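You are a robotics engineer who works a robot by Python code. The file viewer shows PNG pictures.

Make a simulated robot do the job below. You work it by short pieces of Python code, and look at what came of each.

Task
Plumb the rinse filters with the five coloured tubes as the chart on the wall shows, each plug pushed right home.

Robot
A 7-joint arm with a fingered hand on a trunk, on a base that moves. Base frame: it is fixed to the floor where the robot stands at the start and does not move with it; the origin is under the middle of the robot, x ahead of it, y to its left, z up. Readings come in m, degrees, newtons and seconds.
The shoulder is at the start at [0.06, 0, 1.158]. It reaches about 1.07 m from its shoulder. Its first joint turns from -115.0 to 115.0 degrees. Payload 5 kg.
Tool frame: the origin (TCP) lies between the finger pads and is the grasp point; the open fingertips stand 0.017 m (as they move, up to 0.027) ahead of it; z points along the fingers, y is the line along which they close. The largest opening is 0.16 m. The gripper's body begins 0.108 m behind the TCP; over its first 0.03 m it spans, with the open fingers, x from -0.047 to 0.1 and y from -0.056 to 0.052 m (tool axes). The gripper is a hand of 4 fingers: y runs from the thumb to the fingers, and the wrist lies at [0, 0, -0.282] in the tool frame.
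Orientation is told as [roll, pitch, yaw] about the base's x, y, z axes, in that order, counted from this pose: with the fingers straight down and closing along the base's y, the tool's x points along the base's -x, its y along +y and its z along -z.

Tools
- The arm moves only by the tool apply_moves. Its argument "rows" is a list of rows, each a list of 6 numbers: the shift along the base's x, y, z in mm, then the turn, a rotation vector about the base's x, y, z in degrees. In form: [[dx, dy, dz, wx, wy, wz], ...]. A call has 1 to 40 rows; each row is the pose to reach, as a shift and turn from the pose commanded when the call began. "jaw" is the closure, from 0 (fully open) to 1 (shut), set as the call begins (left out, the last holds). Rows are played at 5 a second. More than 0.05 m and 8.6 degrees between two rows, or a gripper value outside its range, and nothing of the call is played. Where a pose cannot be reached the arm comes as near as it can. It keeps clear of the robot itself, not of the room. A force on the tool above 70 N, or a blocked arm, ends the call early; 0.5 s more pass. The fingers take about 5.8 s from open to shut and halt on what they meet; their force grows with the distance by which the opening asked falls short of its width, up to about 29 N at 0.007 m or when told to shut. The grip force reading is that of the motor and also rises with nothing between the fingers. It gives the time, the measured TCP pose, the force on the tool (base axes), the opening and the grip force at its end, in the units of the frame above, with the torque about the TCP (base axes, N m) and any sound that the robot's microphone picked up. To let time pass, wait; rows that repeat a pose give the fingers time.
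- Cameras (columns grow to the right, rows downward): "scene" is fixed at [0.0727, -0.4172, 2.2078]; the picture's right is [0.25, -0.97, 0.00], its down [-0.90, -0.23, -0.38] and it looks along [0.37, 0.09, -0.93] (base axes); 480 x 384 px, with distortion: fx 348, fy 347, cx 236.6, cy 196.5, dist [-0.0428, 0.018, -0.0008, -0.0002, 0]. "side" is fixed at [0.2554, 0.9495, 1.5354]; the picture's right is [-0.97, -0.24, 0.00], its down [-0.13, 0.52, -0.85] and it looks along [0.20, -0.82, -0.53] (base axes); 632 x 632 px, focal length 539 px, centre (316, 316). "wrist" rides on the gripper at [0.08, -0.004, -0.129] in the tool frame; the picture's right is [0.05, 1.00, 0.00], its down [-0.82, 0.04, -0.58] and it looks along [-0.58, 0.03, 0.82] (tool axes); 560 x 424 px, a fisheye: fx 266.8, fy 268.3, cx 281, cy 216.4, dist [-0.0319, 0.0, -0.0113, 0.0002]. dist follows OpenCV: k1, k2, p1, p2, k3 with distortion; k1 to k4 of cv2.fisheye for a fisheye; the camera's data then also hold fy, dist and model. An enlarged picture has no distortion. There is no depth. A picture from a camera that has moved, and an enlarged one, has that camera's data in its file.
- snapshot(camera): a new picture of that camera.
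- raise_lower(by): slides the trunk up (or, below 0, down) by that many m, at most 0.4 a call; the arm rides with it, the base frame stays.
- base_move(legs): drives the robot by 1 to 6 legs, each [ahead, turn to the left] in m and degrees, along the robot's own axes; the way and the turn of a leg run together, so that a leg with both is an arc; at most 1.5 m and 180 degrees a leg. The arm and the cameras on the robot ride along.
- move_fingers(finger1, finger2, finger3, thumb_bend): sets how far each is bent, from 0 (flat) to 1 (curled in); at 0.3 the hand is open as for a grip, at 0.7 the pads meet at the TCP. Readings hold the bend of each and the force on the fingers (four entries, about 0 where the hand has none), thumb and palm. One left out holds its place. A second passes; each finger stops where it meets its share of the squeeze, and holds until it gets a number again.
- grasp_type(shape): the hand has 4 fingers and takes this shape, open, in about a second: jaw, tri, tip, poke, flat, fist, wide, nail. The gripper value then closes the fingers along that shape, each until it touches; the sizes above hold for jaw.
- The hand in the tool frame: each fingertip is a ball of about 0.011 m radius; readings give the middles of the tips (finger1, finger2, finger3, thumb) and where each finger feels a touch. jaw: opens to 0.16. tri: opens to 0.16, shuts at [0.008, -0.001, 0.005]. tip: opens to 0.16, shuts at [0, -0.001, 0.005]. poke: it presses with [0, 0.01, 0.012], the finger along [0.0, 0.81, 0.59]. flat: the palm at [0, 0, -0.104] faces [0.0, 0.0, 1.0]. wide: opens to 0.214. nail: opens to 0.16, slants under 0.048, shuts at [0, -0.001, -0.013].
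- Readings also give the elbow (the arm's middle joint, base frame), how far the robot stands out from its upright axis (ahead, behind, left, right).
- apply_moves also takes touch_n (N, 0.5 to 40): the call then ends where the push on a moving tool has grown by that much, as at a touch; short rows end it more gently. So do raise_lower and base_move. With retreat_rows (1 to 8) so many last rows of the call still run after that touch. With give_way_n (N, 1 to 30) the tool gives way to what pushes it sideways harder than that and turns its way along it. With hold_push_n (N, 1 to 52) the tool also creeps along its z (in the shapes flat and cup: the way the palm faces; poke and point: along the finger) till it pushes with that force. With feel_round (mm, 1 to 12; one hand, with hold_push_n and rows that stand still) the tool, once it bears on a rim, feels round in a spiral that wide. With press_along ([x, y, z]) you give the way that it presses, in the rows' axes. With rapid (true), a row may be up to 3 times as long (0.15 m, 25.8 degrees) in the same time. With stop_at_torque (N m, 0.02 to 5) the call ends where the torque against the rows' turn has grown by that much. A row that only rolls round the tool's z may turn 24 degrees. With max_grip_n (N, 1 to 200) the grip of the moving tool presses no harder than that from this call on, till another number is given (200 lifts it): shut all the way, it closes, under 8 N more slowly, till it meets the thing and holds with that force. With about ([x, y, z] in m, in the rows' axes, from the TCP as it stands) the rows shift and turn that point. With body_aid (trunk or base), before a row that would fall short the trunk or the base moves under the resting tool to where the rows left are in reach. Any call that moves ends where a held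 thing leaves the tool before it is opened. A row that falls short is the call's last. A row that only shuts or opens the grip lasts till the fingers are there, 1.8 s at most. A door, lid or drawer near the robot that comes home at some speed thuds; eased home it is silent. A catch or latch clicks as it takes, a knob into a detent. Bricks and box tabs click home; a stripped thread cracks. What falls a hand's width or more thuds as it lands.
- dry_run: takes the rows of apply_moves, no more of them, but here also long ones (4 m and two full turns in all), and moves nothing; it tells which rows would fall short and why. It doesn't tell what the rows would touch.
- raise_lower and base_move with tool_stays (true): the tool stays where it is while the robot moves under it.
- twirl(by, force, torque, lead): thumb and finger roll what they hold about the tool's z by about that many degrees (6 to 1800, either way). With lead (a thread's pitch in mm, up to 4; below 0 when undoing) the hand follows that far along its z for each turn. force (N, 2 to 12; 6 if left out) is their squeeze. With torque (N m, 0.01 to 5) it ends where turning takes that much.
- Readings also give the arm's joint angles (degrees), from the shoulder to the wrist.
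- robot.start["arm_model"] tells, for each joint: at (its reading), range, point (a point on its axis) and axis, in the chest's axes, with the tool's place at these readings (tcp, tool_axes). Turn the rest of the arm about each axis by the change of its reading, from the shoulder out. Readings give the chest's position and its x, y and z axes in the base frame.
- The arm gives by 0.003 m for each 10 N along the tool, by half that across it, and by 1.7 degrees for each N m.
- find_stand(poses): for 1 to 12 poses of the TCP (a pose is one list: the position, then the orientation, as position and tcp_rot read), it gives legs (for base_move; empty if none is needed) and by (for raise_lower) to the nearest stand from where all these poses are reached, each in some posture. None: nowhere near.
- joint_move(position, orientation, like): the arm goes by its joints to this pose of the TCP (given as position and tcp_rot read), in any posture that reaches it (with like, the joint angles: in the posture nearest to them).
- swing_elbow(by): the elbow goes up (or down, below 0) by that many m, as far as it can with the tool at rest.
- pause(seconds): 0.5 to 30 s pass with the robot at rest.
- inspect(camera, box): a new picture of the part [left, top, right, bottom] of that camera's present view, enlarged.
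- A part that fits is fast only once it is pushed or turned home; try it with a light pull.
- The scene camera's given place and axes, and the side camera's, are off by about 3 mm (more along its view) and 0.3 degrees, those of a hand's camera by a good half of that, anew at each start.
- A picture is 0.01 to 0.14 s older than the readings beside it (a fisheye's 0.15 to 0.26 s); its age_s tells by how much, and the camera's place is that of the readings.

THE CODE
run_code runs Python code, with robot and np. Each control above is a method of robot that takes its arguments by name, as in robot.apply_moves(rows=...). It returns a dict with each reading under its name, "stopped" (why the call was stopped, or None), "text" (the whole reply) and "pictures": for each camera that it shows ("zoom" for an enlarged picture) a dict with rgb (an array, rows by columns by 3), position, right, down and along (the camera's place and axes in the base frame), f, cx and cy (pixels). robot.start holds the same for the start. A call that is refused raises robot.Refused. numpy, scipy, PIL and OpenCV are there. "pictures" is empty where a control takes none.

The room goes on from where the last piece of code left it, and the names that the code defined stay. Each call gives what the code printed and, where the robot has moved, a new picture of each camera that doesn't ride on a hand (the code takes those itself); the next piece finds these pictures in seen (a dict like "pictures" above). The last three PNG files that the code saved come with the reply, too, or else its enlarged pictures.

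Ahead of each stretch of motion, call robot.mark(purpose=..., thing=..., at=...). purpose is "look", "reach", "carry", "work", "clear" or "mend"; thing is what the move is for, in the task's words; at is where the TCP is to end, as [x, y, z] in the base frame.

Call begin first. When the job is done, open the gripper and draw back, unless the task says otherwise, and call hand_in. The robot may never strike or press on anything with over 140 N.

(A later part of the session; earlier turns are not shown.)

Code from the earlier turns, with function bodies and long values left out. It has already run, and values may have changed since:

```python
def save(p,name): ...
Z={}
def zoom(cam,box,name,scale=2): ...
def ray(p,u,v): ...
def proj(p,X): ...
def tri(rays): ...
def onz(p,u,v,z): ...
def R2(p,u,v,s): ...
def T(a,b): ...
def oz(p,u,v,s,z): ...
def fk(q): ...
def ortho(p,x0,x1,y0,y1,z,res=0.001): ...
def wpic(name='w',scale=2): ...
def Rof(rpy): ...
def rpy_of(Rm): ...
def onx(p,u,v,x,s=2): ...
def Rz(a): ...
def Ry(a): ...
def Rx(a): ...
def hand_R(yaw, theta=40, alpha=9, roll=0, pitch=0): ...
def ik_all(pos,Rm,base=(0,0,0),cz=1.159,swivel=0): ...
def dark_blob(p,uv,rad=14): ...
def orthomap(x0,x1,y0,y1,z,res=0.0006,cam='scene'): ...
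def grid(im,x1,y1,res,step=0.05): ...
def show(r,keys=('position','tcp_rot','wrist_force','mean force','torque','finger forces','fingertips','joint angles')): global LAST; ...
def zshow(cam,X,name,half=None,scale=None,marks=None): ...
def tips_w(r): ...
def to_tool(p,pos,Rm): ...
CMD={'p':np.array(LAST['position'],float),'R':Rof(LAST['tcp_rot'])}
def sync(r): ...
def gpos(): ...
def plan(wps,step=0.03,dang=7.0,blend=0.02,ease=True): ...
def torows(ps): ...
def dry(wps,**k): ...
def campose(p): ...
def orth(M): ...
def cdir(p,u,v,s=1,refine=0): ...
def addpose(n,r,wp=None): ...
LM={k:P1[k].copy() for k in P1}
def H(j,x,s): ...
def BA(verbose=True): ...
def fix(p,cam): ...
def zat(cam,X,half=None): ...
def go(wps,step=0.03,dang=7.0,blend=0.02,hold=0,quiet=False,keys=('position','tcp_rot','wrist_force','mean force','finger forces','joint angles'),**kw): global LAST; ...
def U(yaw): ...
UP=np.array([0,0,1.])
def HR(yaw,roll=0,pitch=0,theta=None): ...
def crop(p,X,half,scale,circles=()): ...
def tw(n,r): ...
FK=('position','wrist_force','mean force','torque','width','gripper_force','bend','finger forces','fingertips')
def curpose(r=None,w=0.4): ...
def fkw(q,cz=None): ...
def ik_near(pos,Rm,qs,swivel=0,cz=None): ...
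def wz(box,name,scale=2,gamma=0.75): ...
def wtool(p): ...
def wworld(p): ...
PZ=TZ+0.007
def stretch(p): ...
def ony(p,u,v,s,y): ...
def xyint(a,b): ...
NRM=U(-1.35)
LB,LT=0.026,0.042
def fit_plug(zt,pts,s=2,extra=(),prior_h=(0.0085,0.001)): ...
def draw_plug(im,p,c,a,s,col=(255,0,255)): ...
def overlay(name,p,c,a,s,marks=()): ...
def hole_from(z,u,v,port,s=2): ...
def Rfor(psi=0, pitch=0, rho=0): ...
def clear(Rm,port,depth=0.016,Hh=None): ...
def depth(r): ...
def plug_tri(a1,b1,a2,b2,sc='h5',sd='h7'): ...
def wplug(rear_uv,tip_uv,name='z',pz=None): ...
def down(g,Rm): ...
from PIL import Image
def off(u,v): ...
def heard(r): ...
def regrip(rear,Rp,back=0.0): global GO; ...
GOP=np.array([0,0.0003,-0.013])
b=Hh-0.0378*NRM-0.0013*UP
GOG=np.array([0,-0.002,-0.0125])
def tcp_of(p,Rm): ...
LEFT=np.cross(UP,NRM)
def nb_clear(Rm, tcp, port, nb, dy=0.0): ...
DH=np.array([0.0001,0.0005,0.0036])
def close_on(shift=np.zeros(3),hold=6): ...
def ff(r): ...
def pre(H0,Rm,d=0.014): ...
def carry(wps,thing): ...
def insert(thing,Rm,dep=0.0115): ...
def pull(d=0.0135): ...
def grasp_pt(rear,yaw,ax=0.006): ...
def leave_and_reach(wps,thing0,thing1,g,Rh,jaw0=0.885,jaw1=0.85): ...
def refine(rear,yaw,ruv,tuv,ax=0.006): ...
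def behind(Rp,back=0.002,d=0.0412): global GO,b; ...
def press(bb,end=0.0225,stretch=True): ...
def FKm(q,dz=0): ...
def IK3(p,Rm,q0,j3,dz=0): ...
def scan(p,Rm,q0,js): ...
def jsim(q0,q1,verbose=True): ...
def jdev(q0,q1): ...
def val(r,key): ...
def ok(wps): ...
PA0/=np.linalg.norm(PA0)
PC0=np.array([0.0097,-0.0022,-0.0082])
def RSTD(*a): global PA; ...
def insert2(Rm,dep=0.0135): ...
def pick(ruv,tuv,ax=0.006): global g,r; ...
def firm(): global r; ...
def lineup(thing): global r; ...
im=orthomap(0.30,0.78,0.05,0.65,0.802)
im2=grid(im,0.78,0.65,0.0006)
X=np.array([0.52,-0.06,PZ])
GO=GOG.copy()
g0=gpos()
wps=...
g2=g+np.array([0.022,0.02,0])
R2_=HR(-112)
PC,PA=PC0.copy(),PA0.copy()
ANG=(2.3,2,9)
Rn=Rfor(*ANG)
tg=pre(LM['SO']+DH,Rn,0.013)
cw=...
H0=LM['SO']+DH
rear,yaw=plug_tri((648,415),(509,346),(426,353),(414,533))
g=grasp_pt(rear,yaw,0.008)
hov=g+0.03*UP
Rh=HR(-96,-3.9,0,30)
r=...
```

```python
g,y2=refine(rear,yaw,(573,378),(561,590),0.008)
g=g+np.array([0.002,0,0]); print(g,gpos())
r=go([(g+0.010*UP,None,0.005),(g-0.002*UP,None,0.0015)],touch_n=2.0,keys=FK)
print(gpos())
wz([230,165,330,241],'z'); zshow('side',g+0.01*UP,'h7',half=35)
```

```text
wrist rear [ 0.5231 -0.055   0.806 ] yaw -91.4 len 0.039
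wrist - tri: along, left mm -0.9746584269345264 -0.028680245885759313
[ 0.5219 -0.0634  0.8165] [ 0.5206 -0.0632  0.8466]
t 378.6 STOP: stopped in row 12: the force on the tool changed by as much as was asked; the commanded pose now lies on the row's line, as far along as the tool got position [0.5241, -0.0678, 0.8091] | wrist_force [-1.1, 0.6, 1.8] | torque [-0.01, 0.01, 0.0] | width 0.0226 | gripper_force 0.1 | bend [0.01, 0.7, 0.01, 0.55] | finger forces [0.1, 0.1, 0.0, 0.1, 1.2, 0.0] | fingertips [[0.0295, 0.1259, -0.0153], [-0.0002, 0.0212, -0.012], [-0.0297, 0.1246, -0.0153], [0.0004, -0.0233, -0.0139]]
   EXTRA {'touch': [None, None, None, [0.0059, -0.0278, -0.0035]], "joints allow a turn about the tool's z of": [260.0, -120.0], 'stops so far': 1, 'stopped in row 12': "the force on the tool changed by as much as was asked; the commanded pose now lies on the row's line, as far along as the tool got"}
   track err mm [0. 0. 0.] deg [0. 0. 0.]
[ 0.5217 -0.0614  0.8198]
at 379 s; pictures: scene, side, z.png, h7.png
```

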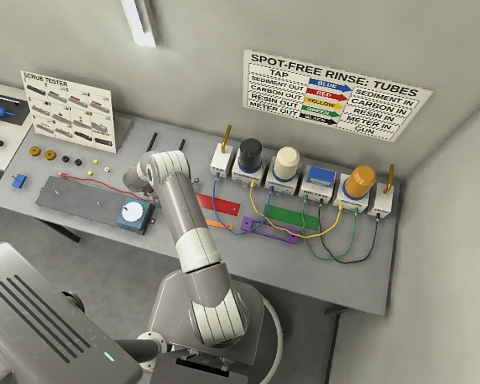

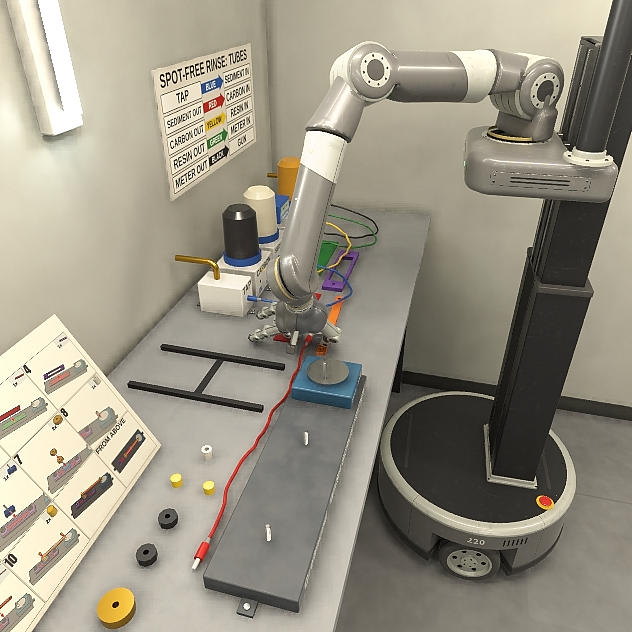

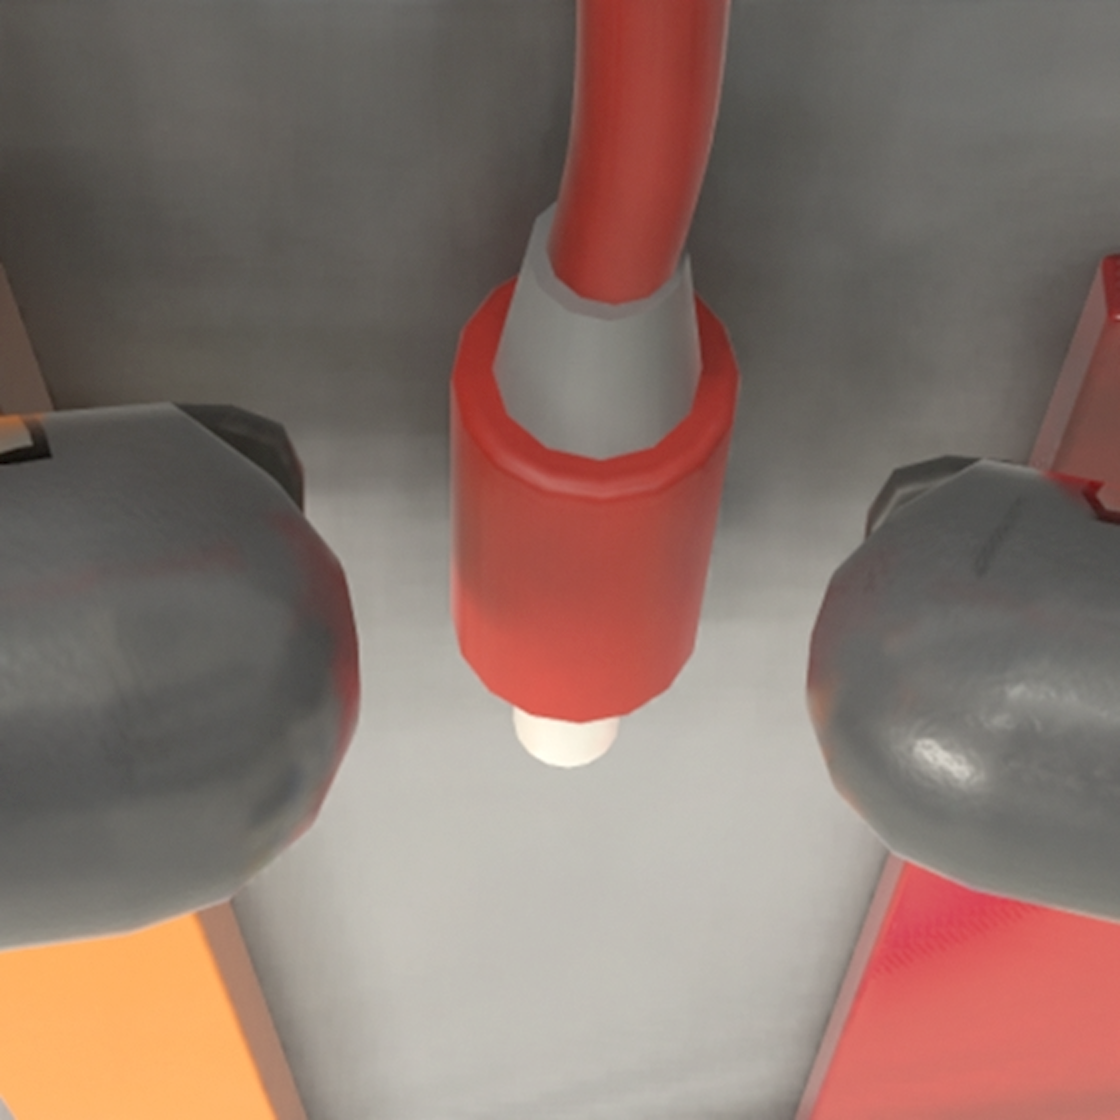

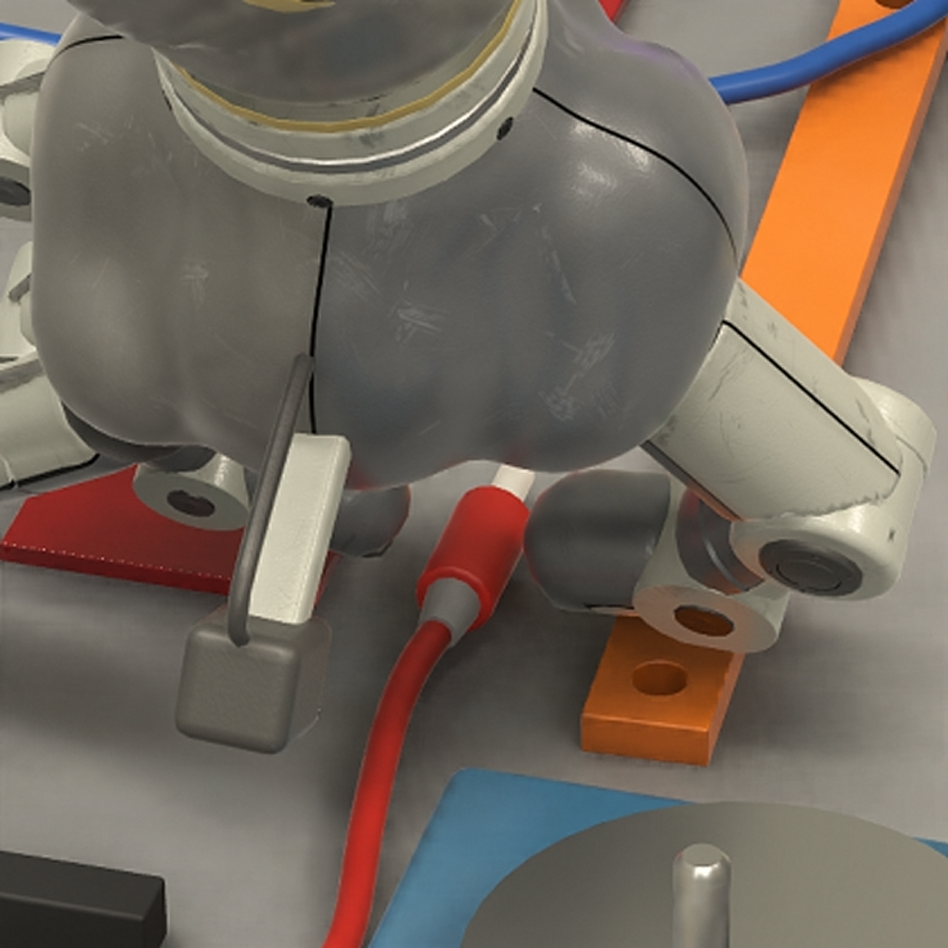

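```python
pts={'rear':[(450,385),(460,335),(492,292),(516,279),(697,292),(725,325),(740,378),(733,425),(597,500),(540,490),(660,488),(470,445)],'front':[(455,640),(487,690),(535,715),(585,722),(635,712),(672,685),(694,650)],'pin':[(513,725),(525,752),(548,765),(572,767),(600,758),(617,735)]}
c2,a2=fit_plug(wtool(Z['z']),pts,prior_h=(0.013,0.003))
w=CMD['p']+CMD['R']@c2; print(w,CMD['R']@a2,'pinch - rear along',(gpos()-w)@U(yaw))
```

```text
plug rear fwd,left,up mm / yaw,pitch [ -6.3   2.3 -12.5   0.4   6.2] +- [0.5 0.  0.2 0.1 0.2] rms 0.91
[ 0.5239 -0.0543  0.8075] [-0.024  -0.9997  0.0066] pinch - rear along 0.0071793302539571
at 379 s; pictures: none, as the robot has not moved
```

```python
Rh2=HR(-103,-4.1,0,30)
wps=[(np.array([0.524,-0.0605,0.8206]),None,0.002),(np.array([0.5395,-0.0585,0.8188]),Rh2,0.004),(np.array([0.5398,-0.0583,0.8125]),Rh2,0.0012)]
r=go(wps,blend=0.001,jaw=0.92,touch_n=2.5,keys=FK+('joint angles',))
print(gpos())
wz([230,165,330,241],'z'); zshow('side',g+0.01*UP,'h7',half=35)
```

```text
t 379.7 STOP: stopped in row 1: the force on the tool changed by as much as was asked; the commanded pose now lies on the row's line, as far along as the tool got position [0.5248, -0.0669, 0.8122] | wrist_force [1.4, 1.1, 8.0] | torque [0.04, -0.04, 0.0] | width 0.0117 | gripper_force 0.0 | bend [0.03, 0.74, 0.02, 0.58] | finger forces [0.0, 8.0, 0.0, 0.0, 0.0, 0.0] | fingertips [[0.0303, 0.1219, -0.0118], [-0.0004, 0.0136, -0.0152], [-0.0305, 0.1241, -0.0149], [0.0005, -0.019, -0.0135]] | joint angles [-32.1, 78.5, 20.4, 78.2, 146.8, -70.7, -74.8]
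   EXTRA {'touch': [None, [0.0068, 0.0065, -0.006], None, None], "joints allow a turn about the tool's z of": [260.0, -120.0], 'stops so far': 1, 'stopped in row 1': "the force on the tool changed by as much as was asked; the commanded pose now lies on the row's line, as far along as the tool got"}
   track err mm [0. 0. 0.] deg [0. 0. 0.]
[ 0.5223 -0.0606  0.8229]
at 380 s; pictures: scene, side, z.png, h7.png
```

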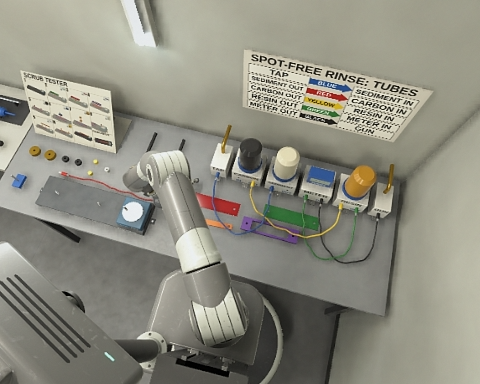

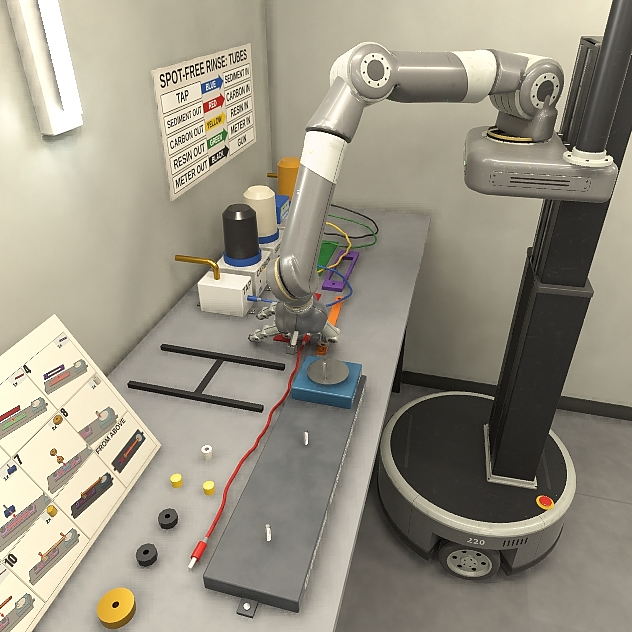

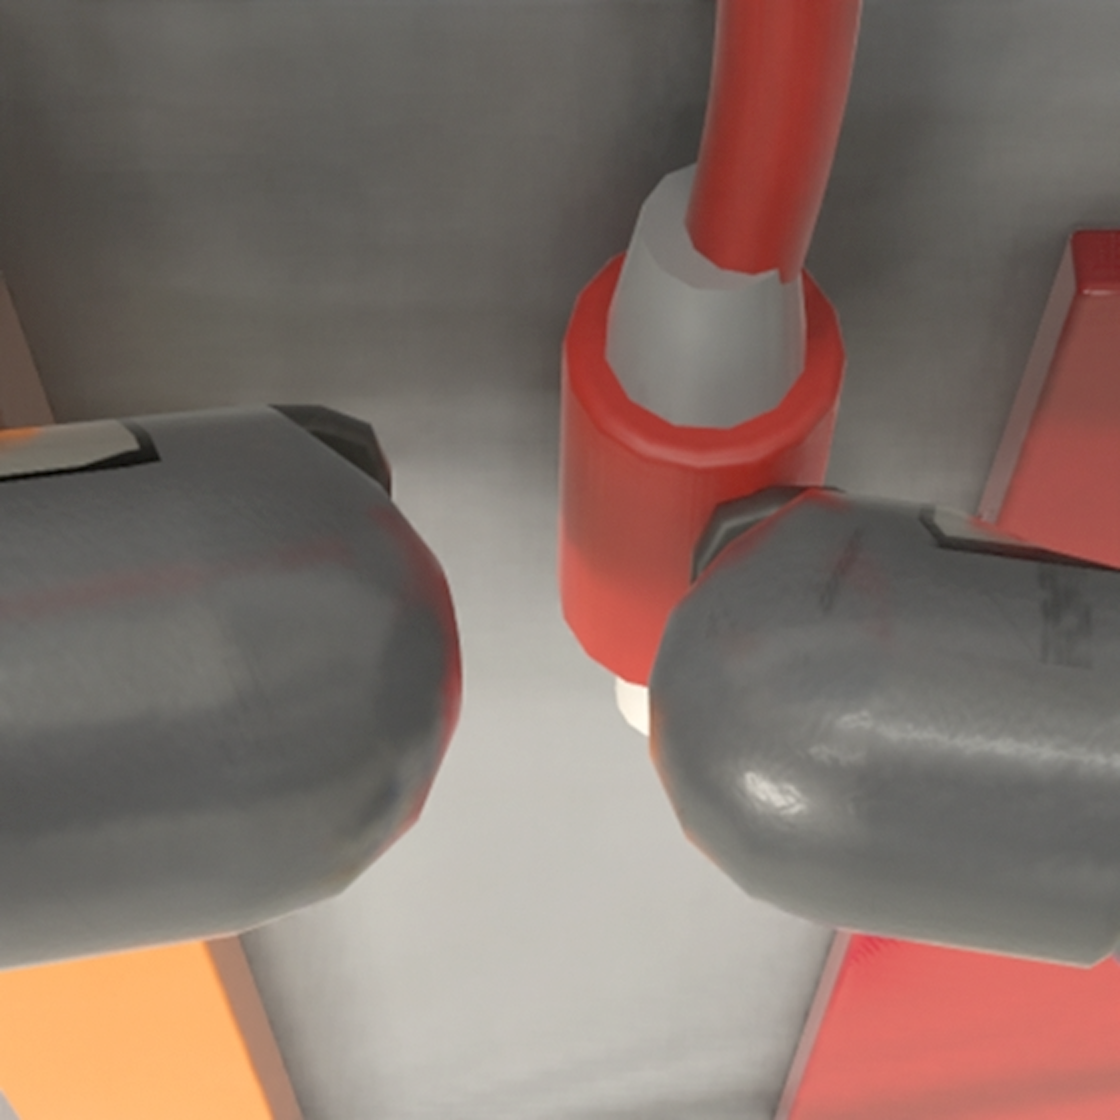

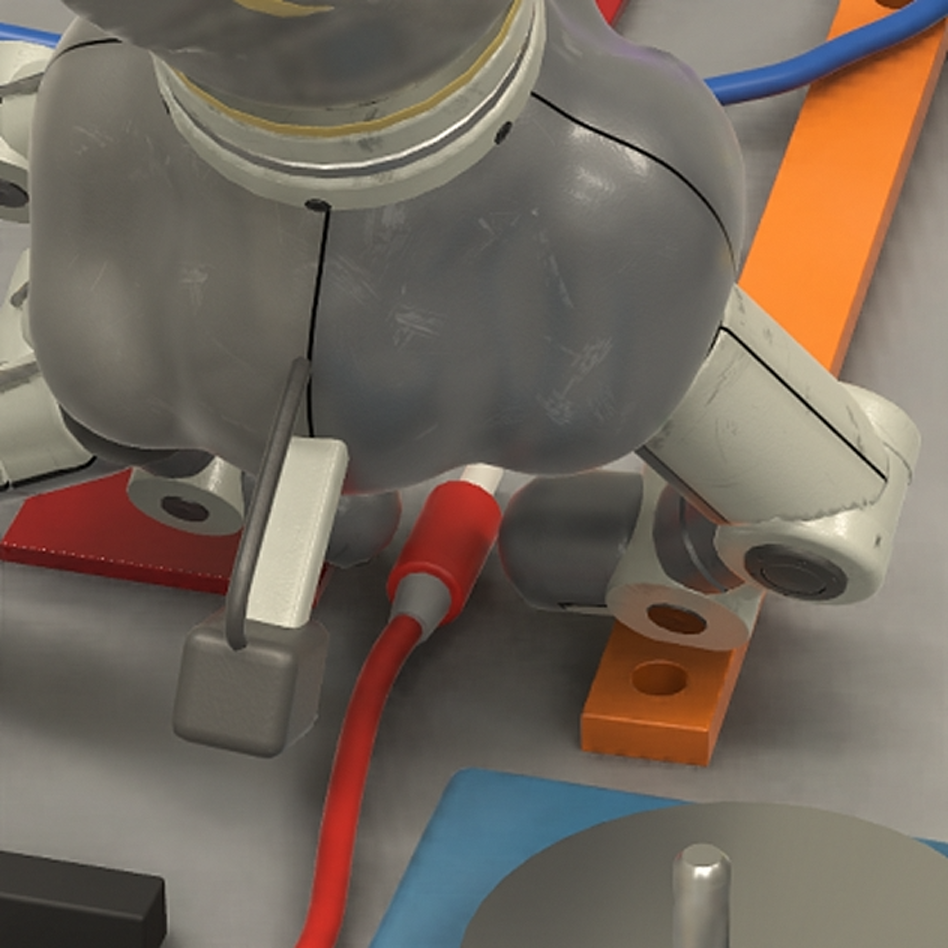

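```python
s=robot.snapshot(camera='wrist'); print(s['text'][:900])
wz([230,165,330,241],'z'); zshow('side',g+0.01*UP,'h7',half=35); zshow('side',np.array([0.54,0.42,0.81]),'h6',half=90)
```

```text
taken
at 380 s; pictures: z.png, h7.png, h6.png
```

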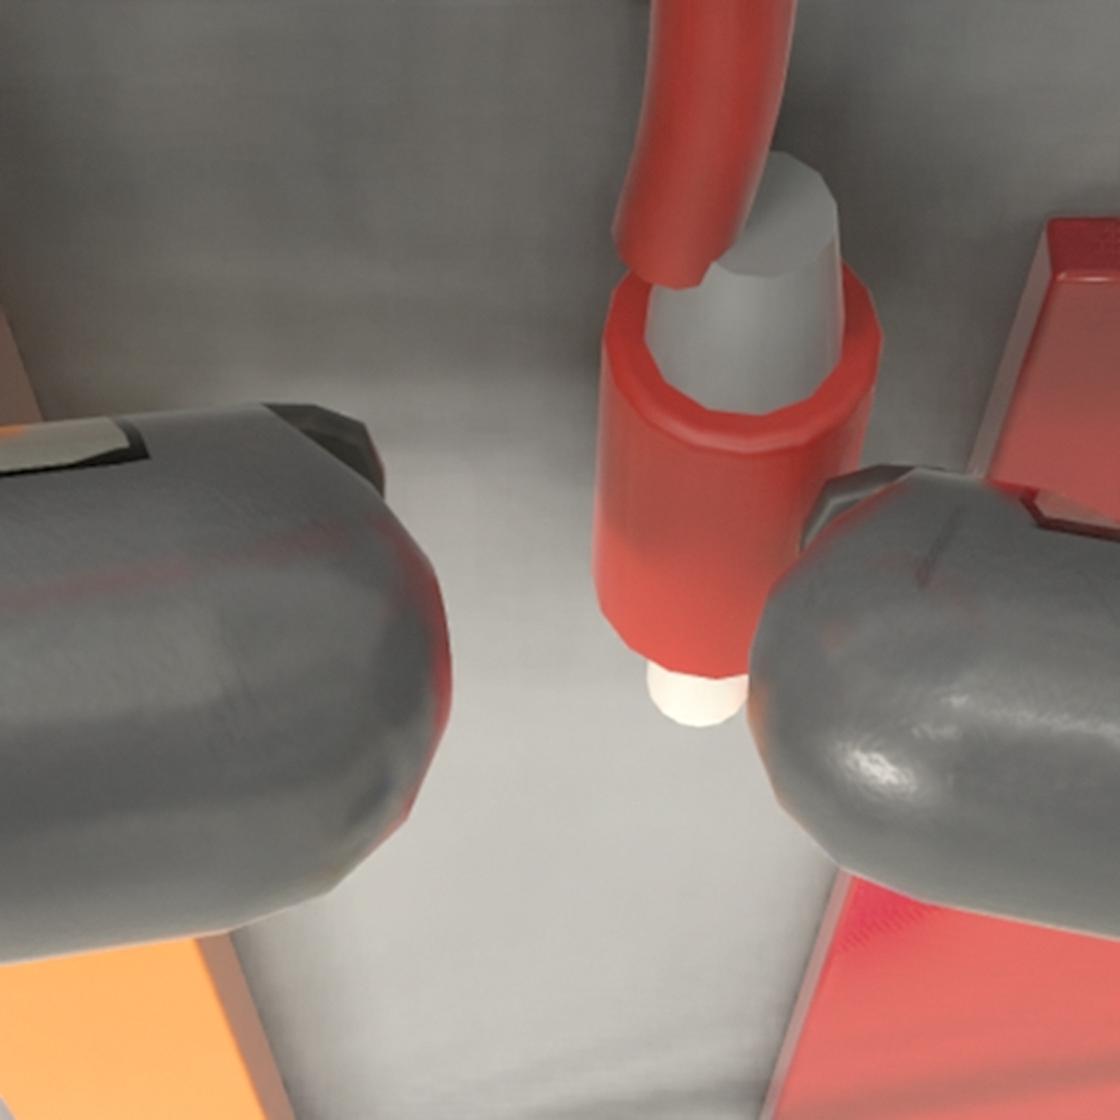

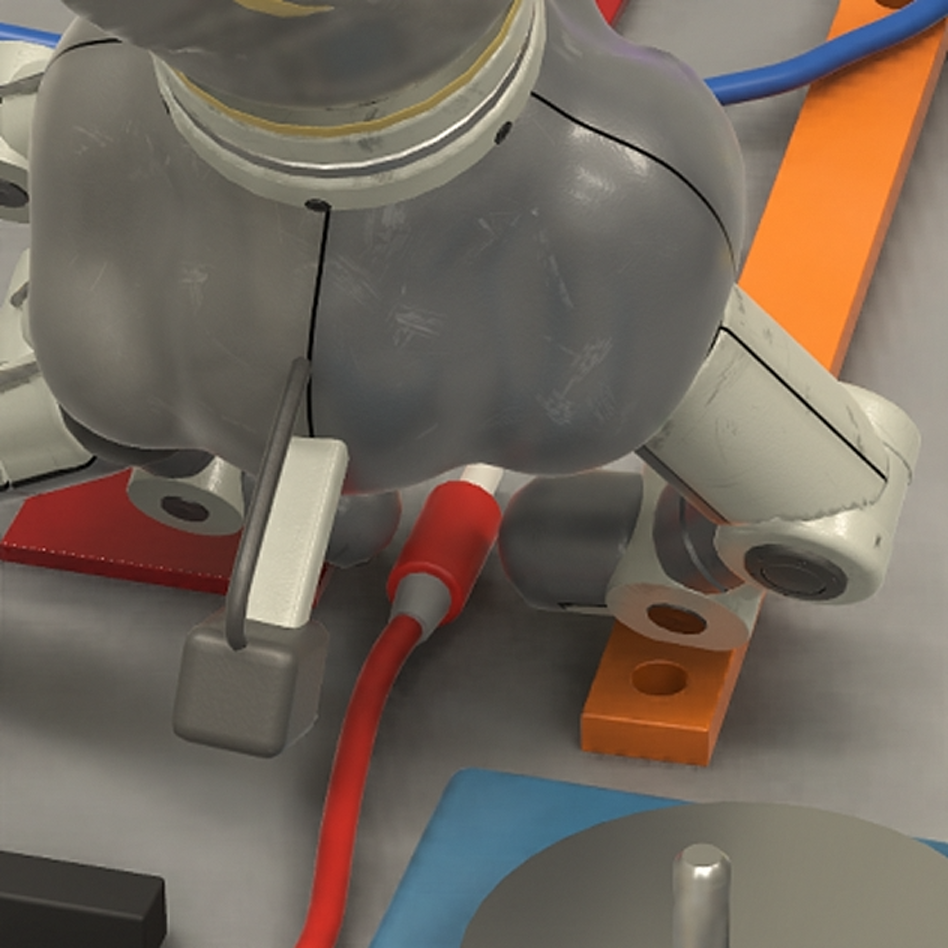

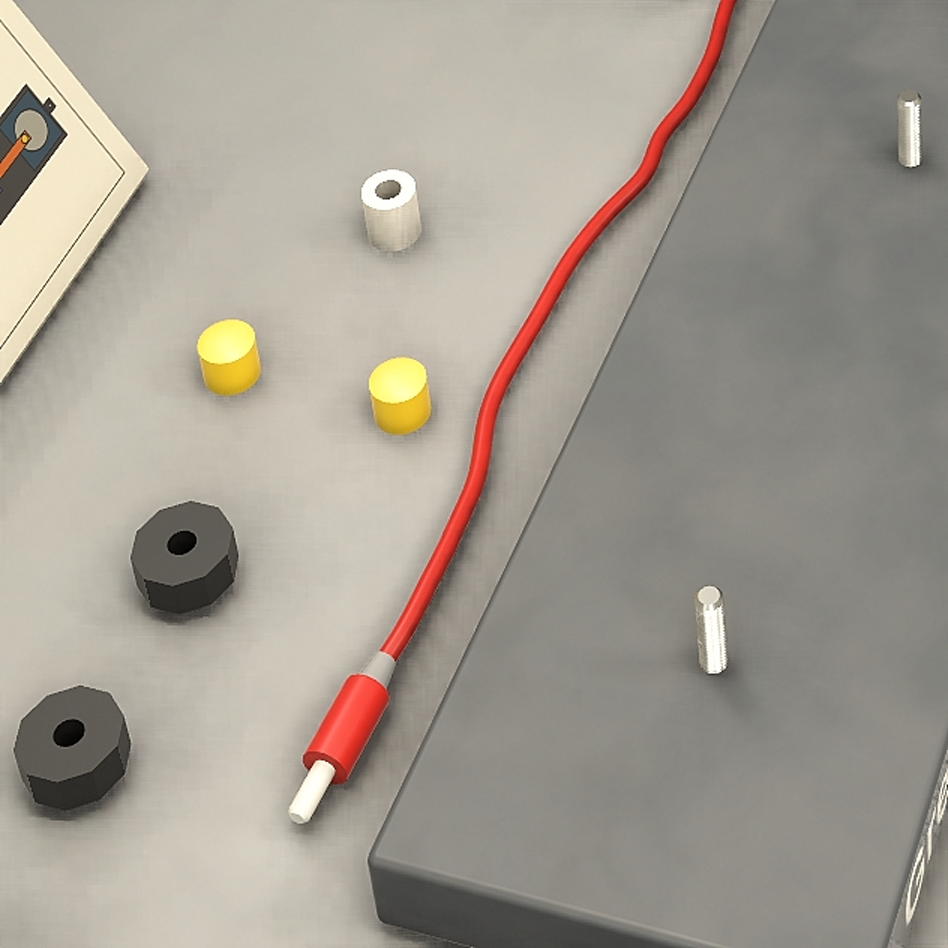

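```python
r=robot.pause(seconds=0.5); show(r,FK+('tcp_rot',))
print(np.array(r['position'])+Rof(r['tcp_rot'])@GO, gpos())
wz([230,165,330,241],'z'); zshow('side',g+0.01*UP,'h7',half=35)
```

```text
t 380.8 STOP: None position [0.5248, -0.0666, 0.8105] | wrist_force [-0.1, -0.5, 0.3] | mean force [0.3, -0.02, 0.14] | torque [0.02, 0.0, 0.02] | width 0.0148 | gripper_force 0.0 | bend [0.02, 0.72, 0.02, 0.58] | finger forces [0.0, 0.0, 0.1, 0.1, 0.0, 0.0] | fingertips [[0.0299, 0.1249, -0.0153], [0.0004, 0.0179, -0.0111], [-0.0305, 0.1241, -0.0149], [0.0005, -0.019, -0.0135]] | tcp_rot [3.9, -30.1, -93.9]
   EXTRA {'stops so far': 1}
[ 0.5224 -0.0602  0.8212] [ 0.5223 -0.0606  0.8229]
at 381 s; pictures: scene, side, z.png, h7.png
```

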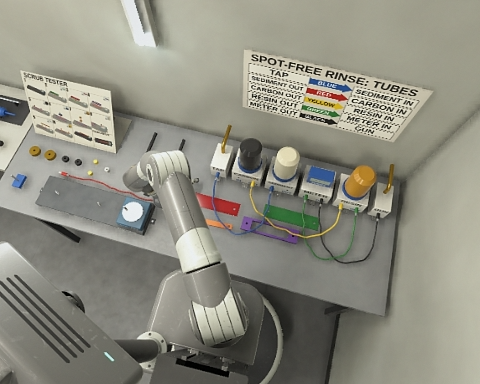

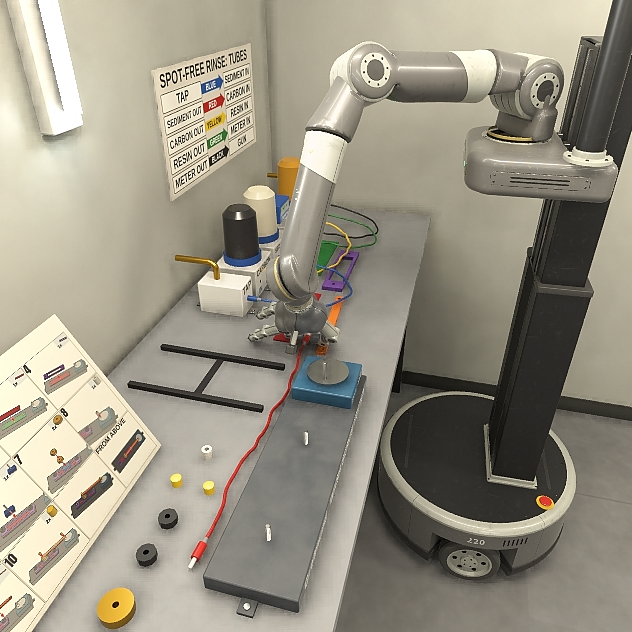

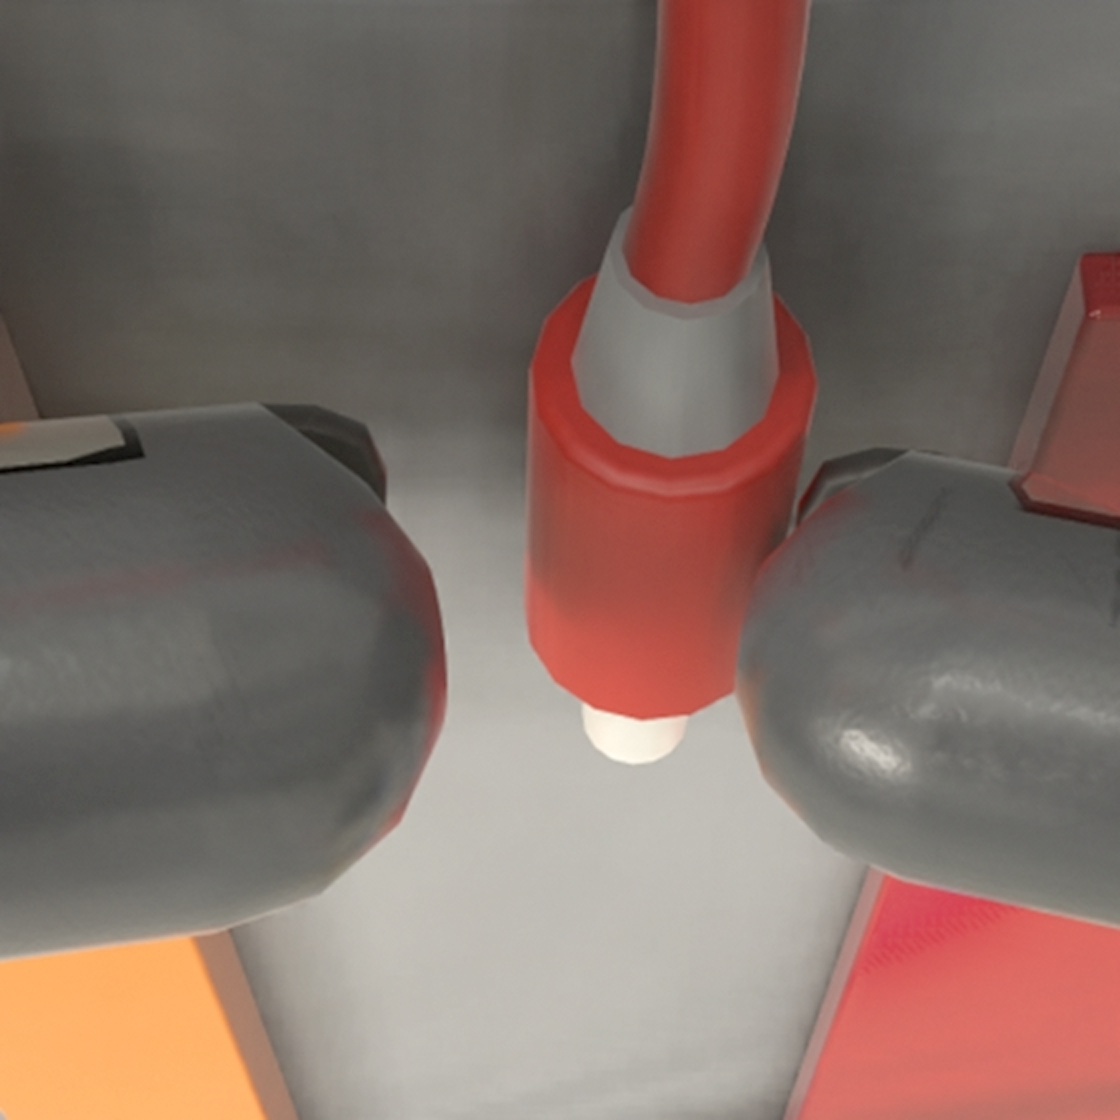

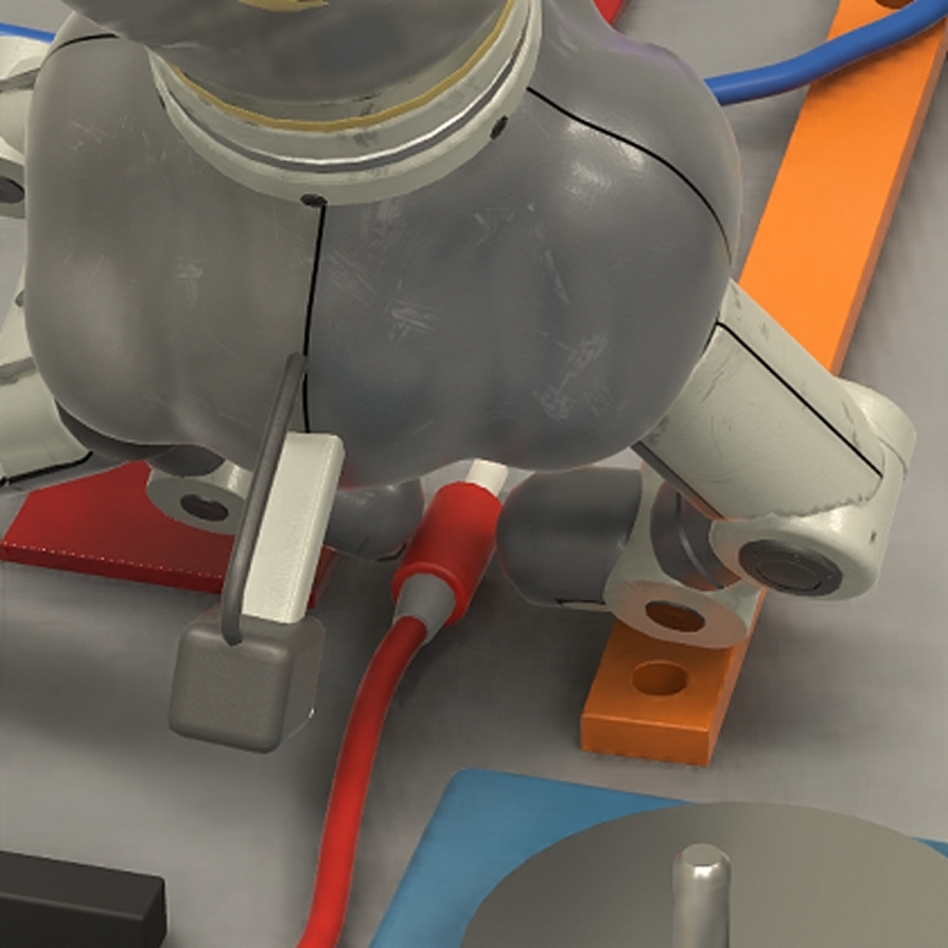

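```python
sync(r); CMD['p'][2]-=0.0003; print(gpos())
wps=[(np.array([0.5392,-0.0585,0.8192]),Rh2,0.0035),(np.array([0.5395,-0.0583,0.8125]),Rh2,0.0012)]
r=go(wps,blend=0.001,touch_n=2.5,keys=FK+('joint angles',))
print(gpos())
wz([230,165,330,241],'z'); zshow('side',g+0.01*UP,'h7',half=35)
```

```text
[ 0.5224 -0.0602  0.8209]
t 383.1 STOP: stopped in row 8: the force on the tool changed by as much as was asked; the commanded pose now lies on the row's line, as far along as the tool got position [0.5409, -0.067, 0.8069] | wrist_force [0.1, -0.3, 1.2] | torque [0.0, -0.02, -0.02] | width 0.0148 | gripper_force 0.1 | bend [0.01, 0.72, 0.02, 0.58] | finger forces [0.1, 0.0, 0.1, 0.1, 0.5, 0.0] | fingertips [[0.0299, 0.1249, -0.0153], [-0.0001, 0.0177, -0.0119], [-0.0305, 0.1241, -0.0149], [0.0005, -0.019, -0.0135]] | joint angles [-26.2, 83.1, 27.5, 71.5, 146.9, -79.0, -69.8]
   EXTRA {'touch': [None, None, None, [0.0065, -0.0467, -0.0078]], "joints allow a turn about the tool's z of": [250.0, -130.0], 'stops so far': 1, 'stopped in row 8': "the force on the tool changed by as much as was asked; the commanded pose now lies on the row's line, as far along as the tool got"}
   track err mm [0. 0. 0.] deg [0. 0. 0.]
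[ 0.5394 -0.0604  0.8176]
at 383 s; pictures: scene, side, z.png, h7.png
```

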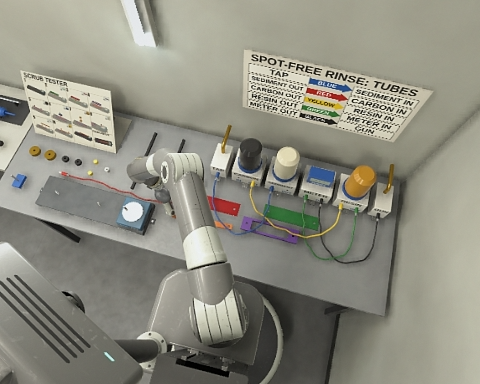

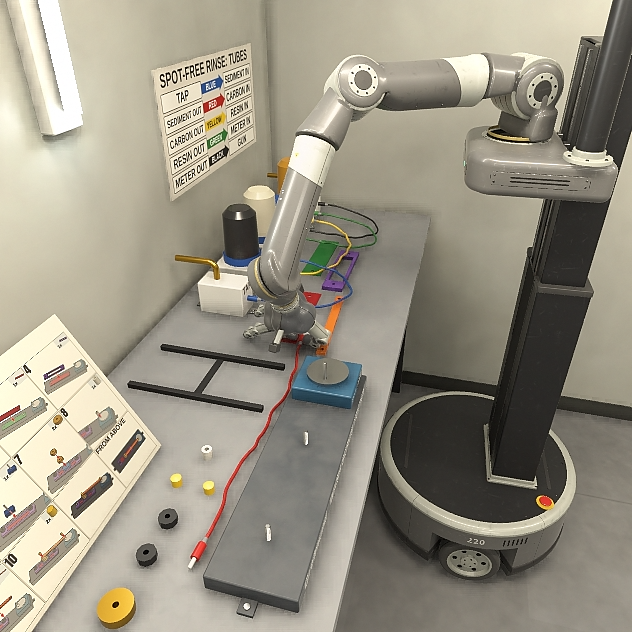

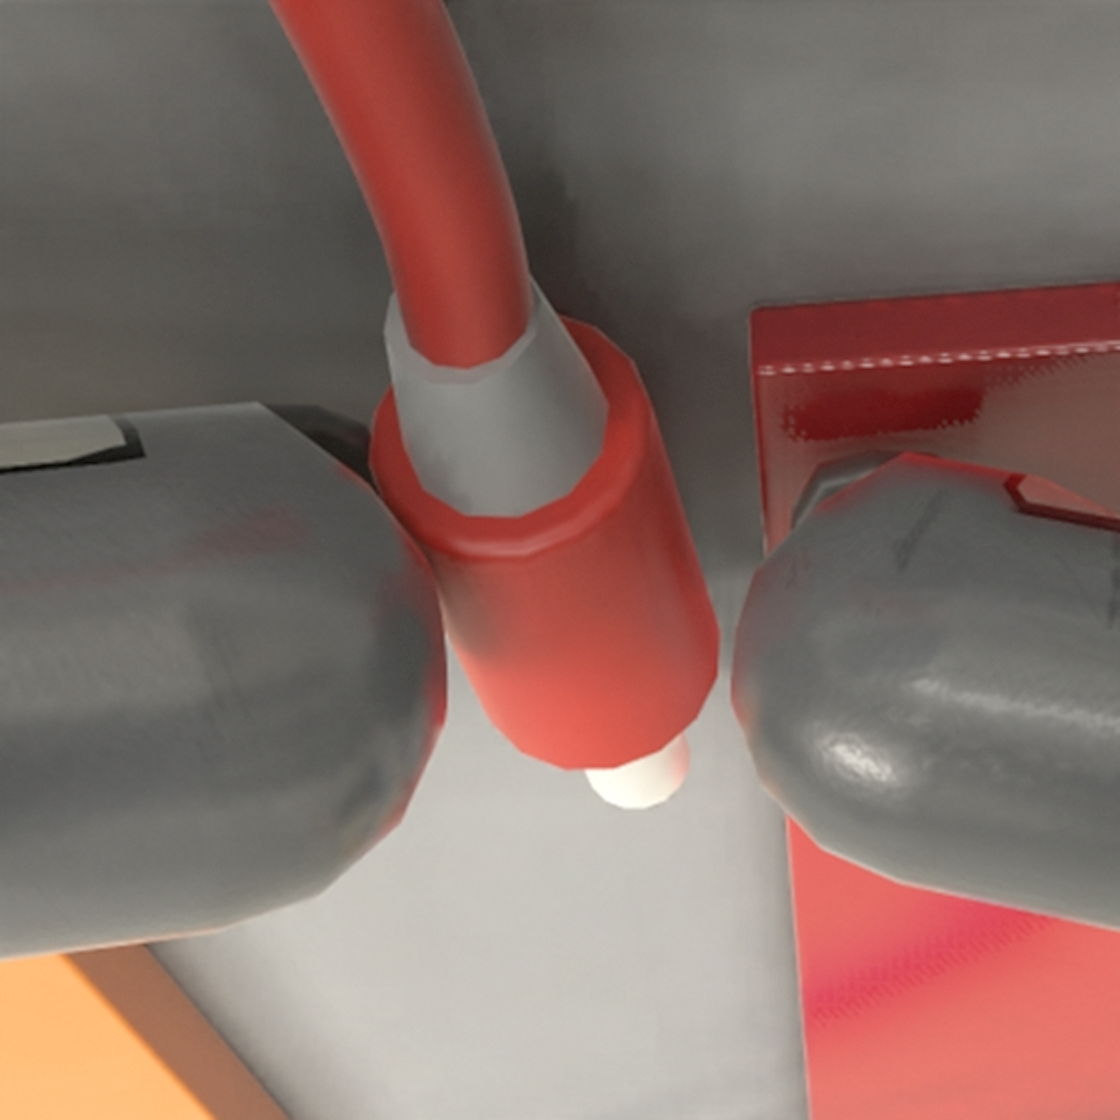

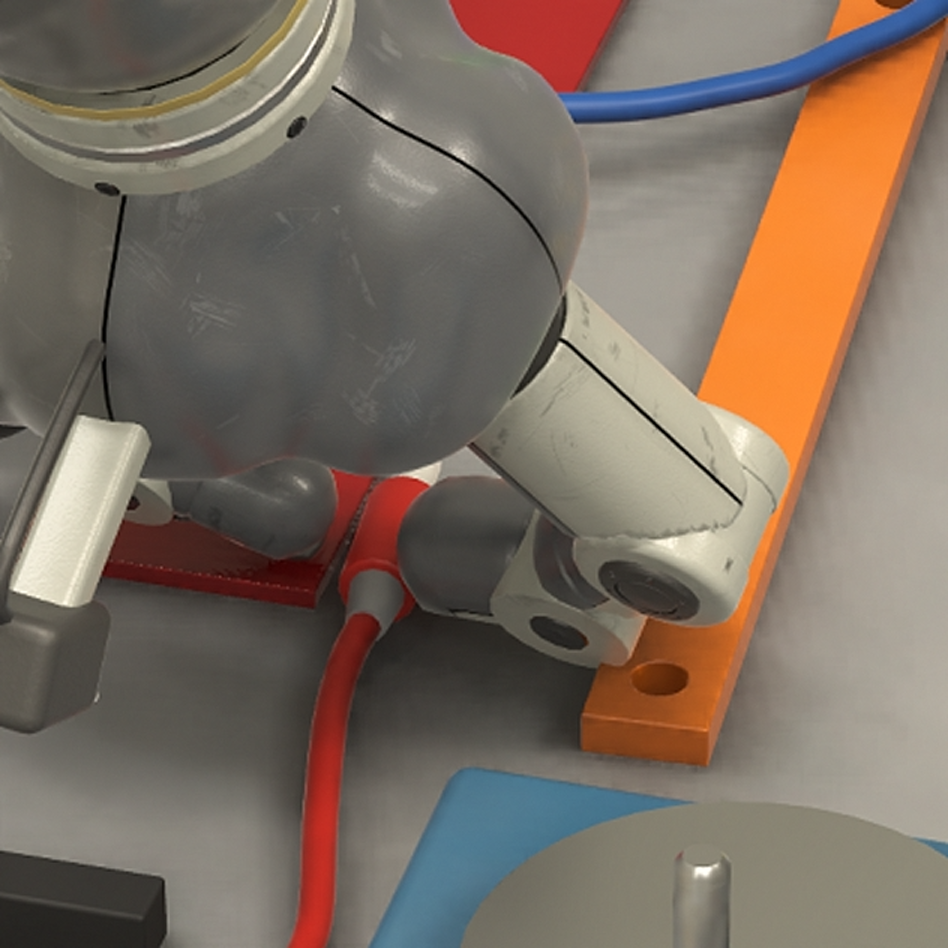

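```python
pts={'rear':[(368,470),(374,420),(390,388),(562,315),(600,328),(632,362),(648,410),(480,560),(535,553),(425,543),(590,520)],'front':[(480,705),(520,750),(565,769),(615,768),(660,751),(697,718),(716,680),(720,640)],'pin':[(587,778),(600,797),(630,809),(660,803),(683,785),(690,760)]}
c2,a2=fit_plug(wtool(Z['z']),pts,prior_h=(0.010,0.003))
w=CMD['p']+CMD['R']@c2; a=CMD['R']@a2; print(w,a,np.degrees(np.arctan2(a[1],a[0])),'pinch - rear along',(gpos()-w)@a,'height',gpos()[2]-w[2])
zt=wtool(Z['z']); cam=CMD['p']+CMD['R']@np.array(zt['position'])
def wray(u,v):
    d=np.array(zt['along'])+np.array(zt['right'])*(u/2-zt['cx'])/zt['f']+np.array(zt['down'])*(v/2-zt['cy'])/zt['f']; return CMD['R']@d
for nm,uv,dz in [('plate corner',(752,370),-0.004),('plate',(807,1115),-0.004),('bar',(65,955),0.0005)]:
    d=wray(*uv); print(nm,cam+d*(w[2]+dz-cam[2])/d[2])
```

```text
plug rear fwd,left,up mm / yaw,pitch [ -4.8  -2.  -10.   12.9   6. ] +- [0.5 0.1 0.2 0.1 0.2] rms 1.06
[ 0.5379 -0.0547  0.8074] [ 0.0614 -0.998   0.0126] -86.47864307215404 pinch - rear along 0.00598229010018451 height 0.01022131882691224
plate corner [ 0.5497 -0.0583  0.8034]
plate [ 0.5468 -0.1871  0.8034]
bar [ 0.4975 -0.122   0.8079]
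at 383 s; pictures: none, as the robot has not moved
```

```python
Rh3=HR(-98.5,-3.9,0,30)
r=go([(gpos()+np.array([0.001,0,-0.0018]),Rh3,0.001)],hold=4,jaw=1.0,max_grip_n=200,keys=FK)
wz([230,165,330,241],'z')
```

```text
t 385.1 STOP: None position [0.5443, -0.0657, 0.8056] | wrist_force [1.5, 0.0, 5.2] | mean force [1.0, -0.73, 4.11] | torque [0.09, -0.53, -0.09] | width 0.0045 | gripper_force 15.8 | bend [0.06, 0.73, 0.14, 0.59] | finger forces [4.4, 11.6, 0.1, 0.0, 11.6, 0.0] | fingertips [[0.0303, 0.1187, -0.0097], [-0.0001, 0.0139, -0.011], [-0.0299, 0.11, -0.0047], [-0.0001, -0.017, -0.0123]]
   EXTRA {'touch': [[0.0348, 0.1191, -0.0025], [0.0004, 0.005, -0.0021], None, [0.003, -0.0078, -0.002]], "joints allow a turn about the tool's z of": [260.0, -120.0], 'stops so far': 1}
   track err mm [1.8 1.2 0.5] deg [ 0.2 -0.8 -0.1]
at 385 s; pictures: scene, side, z.png
```

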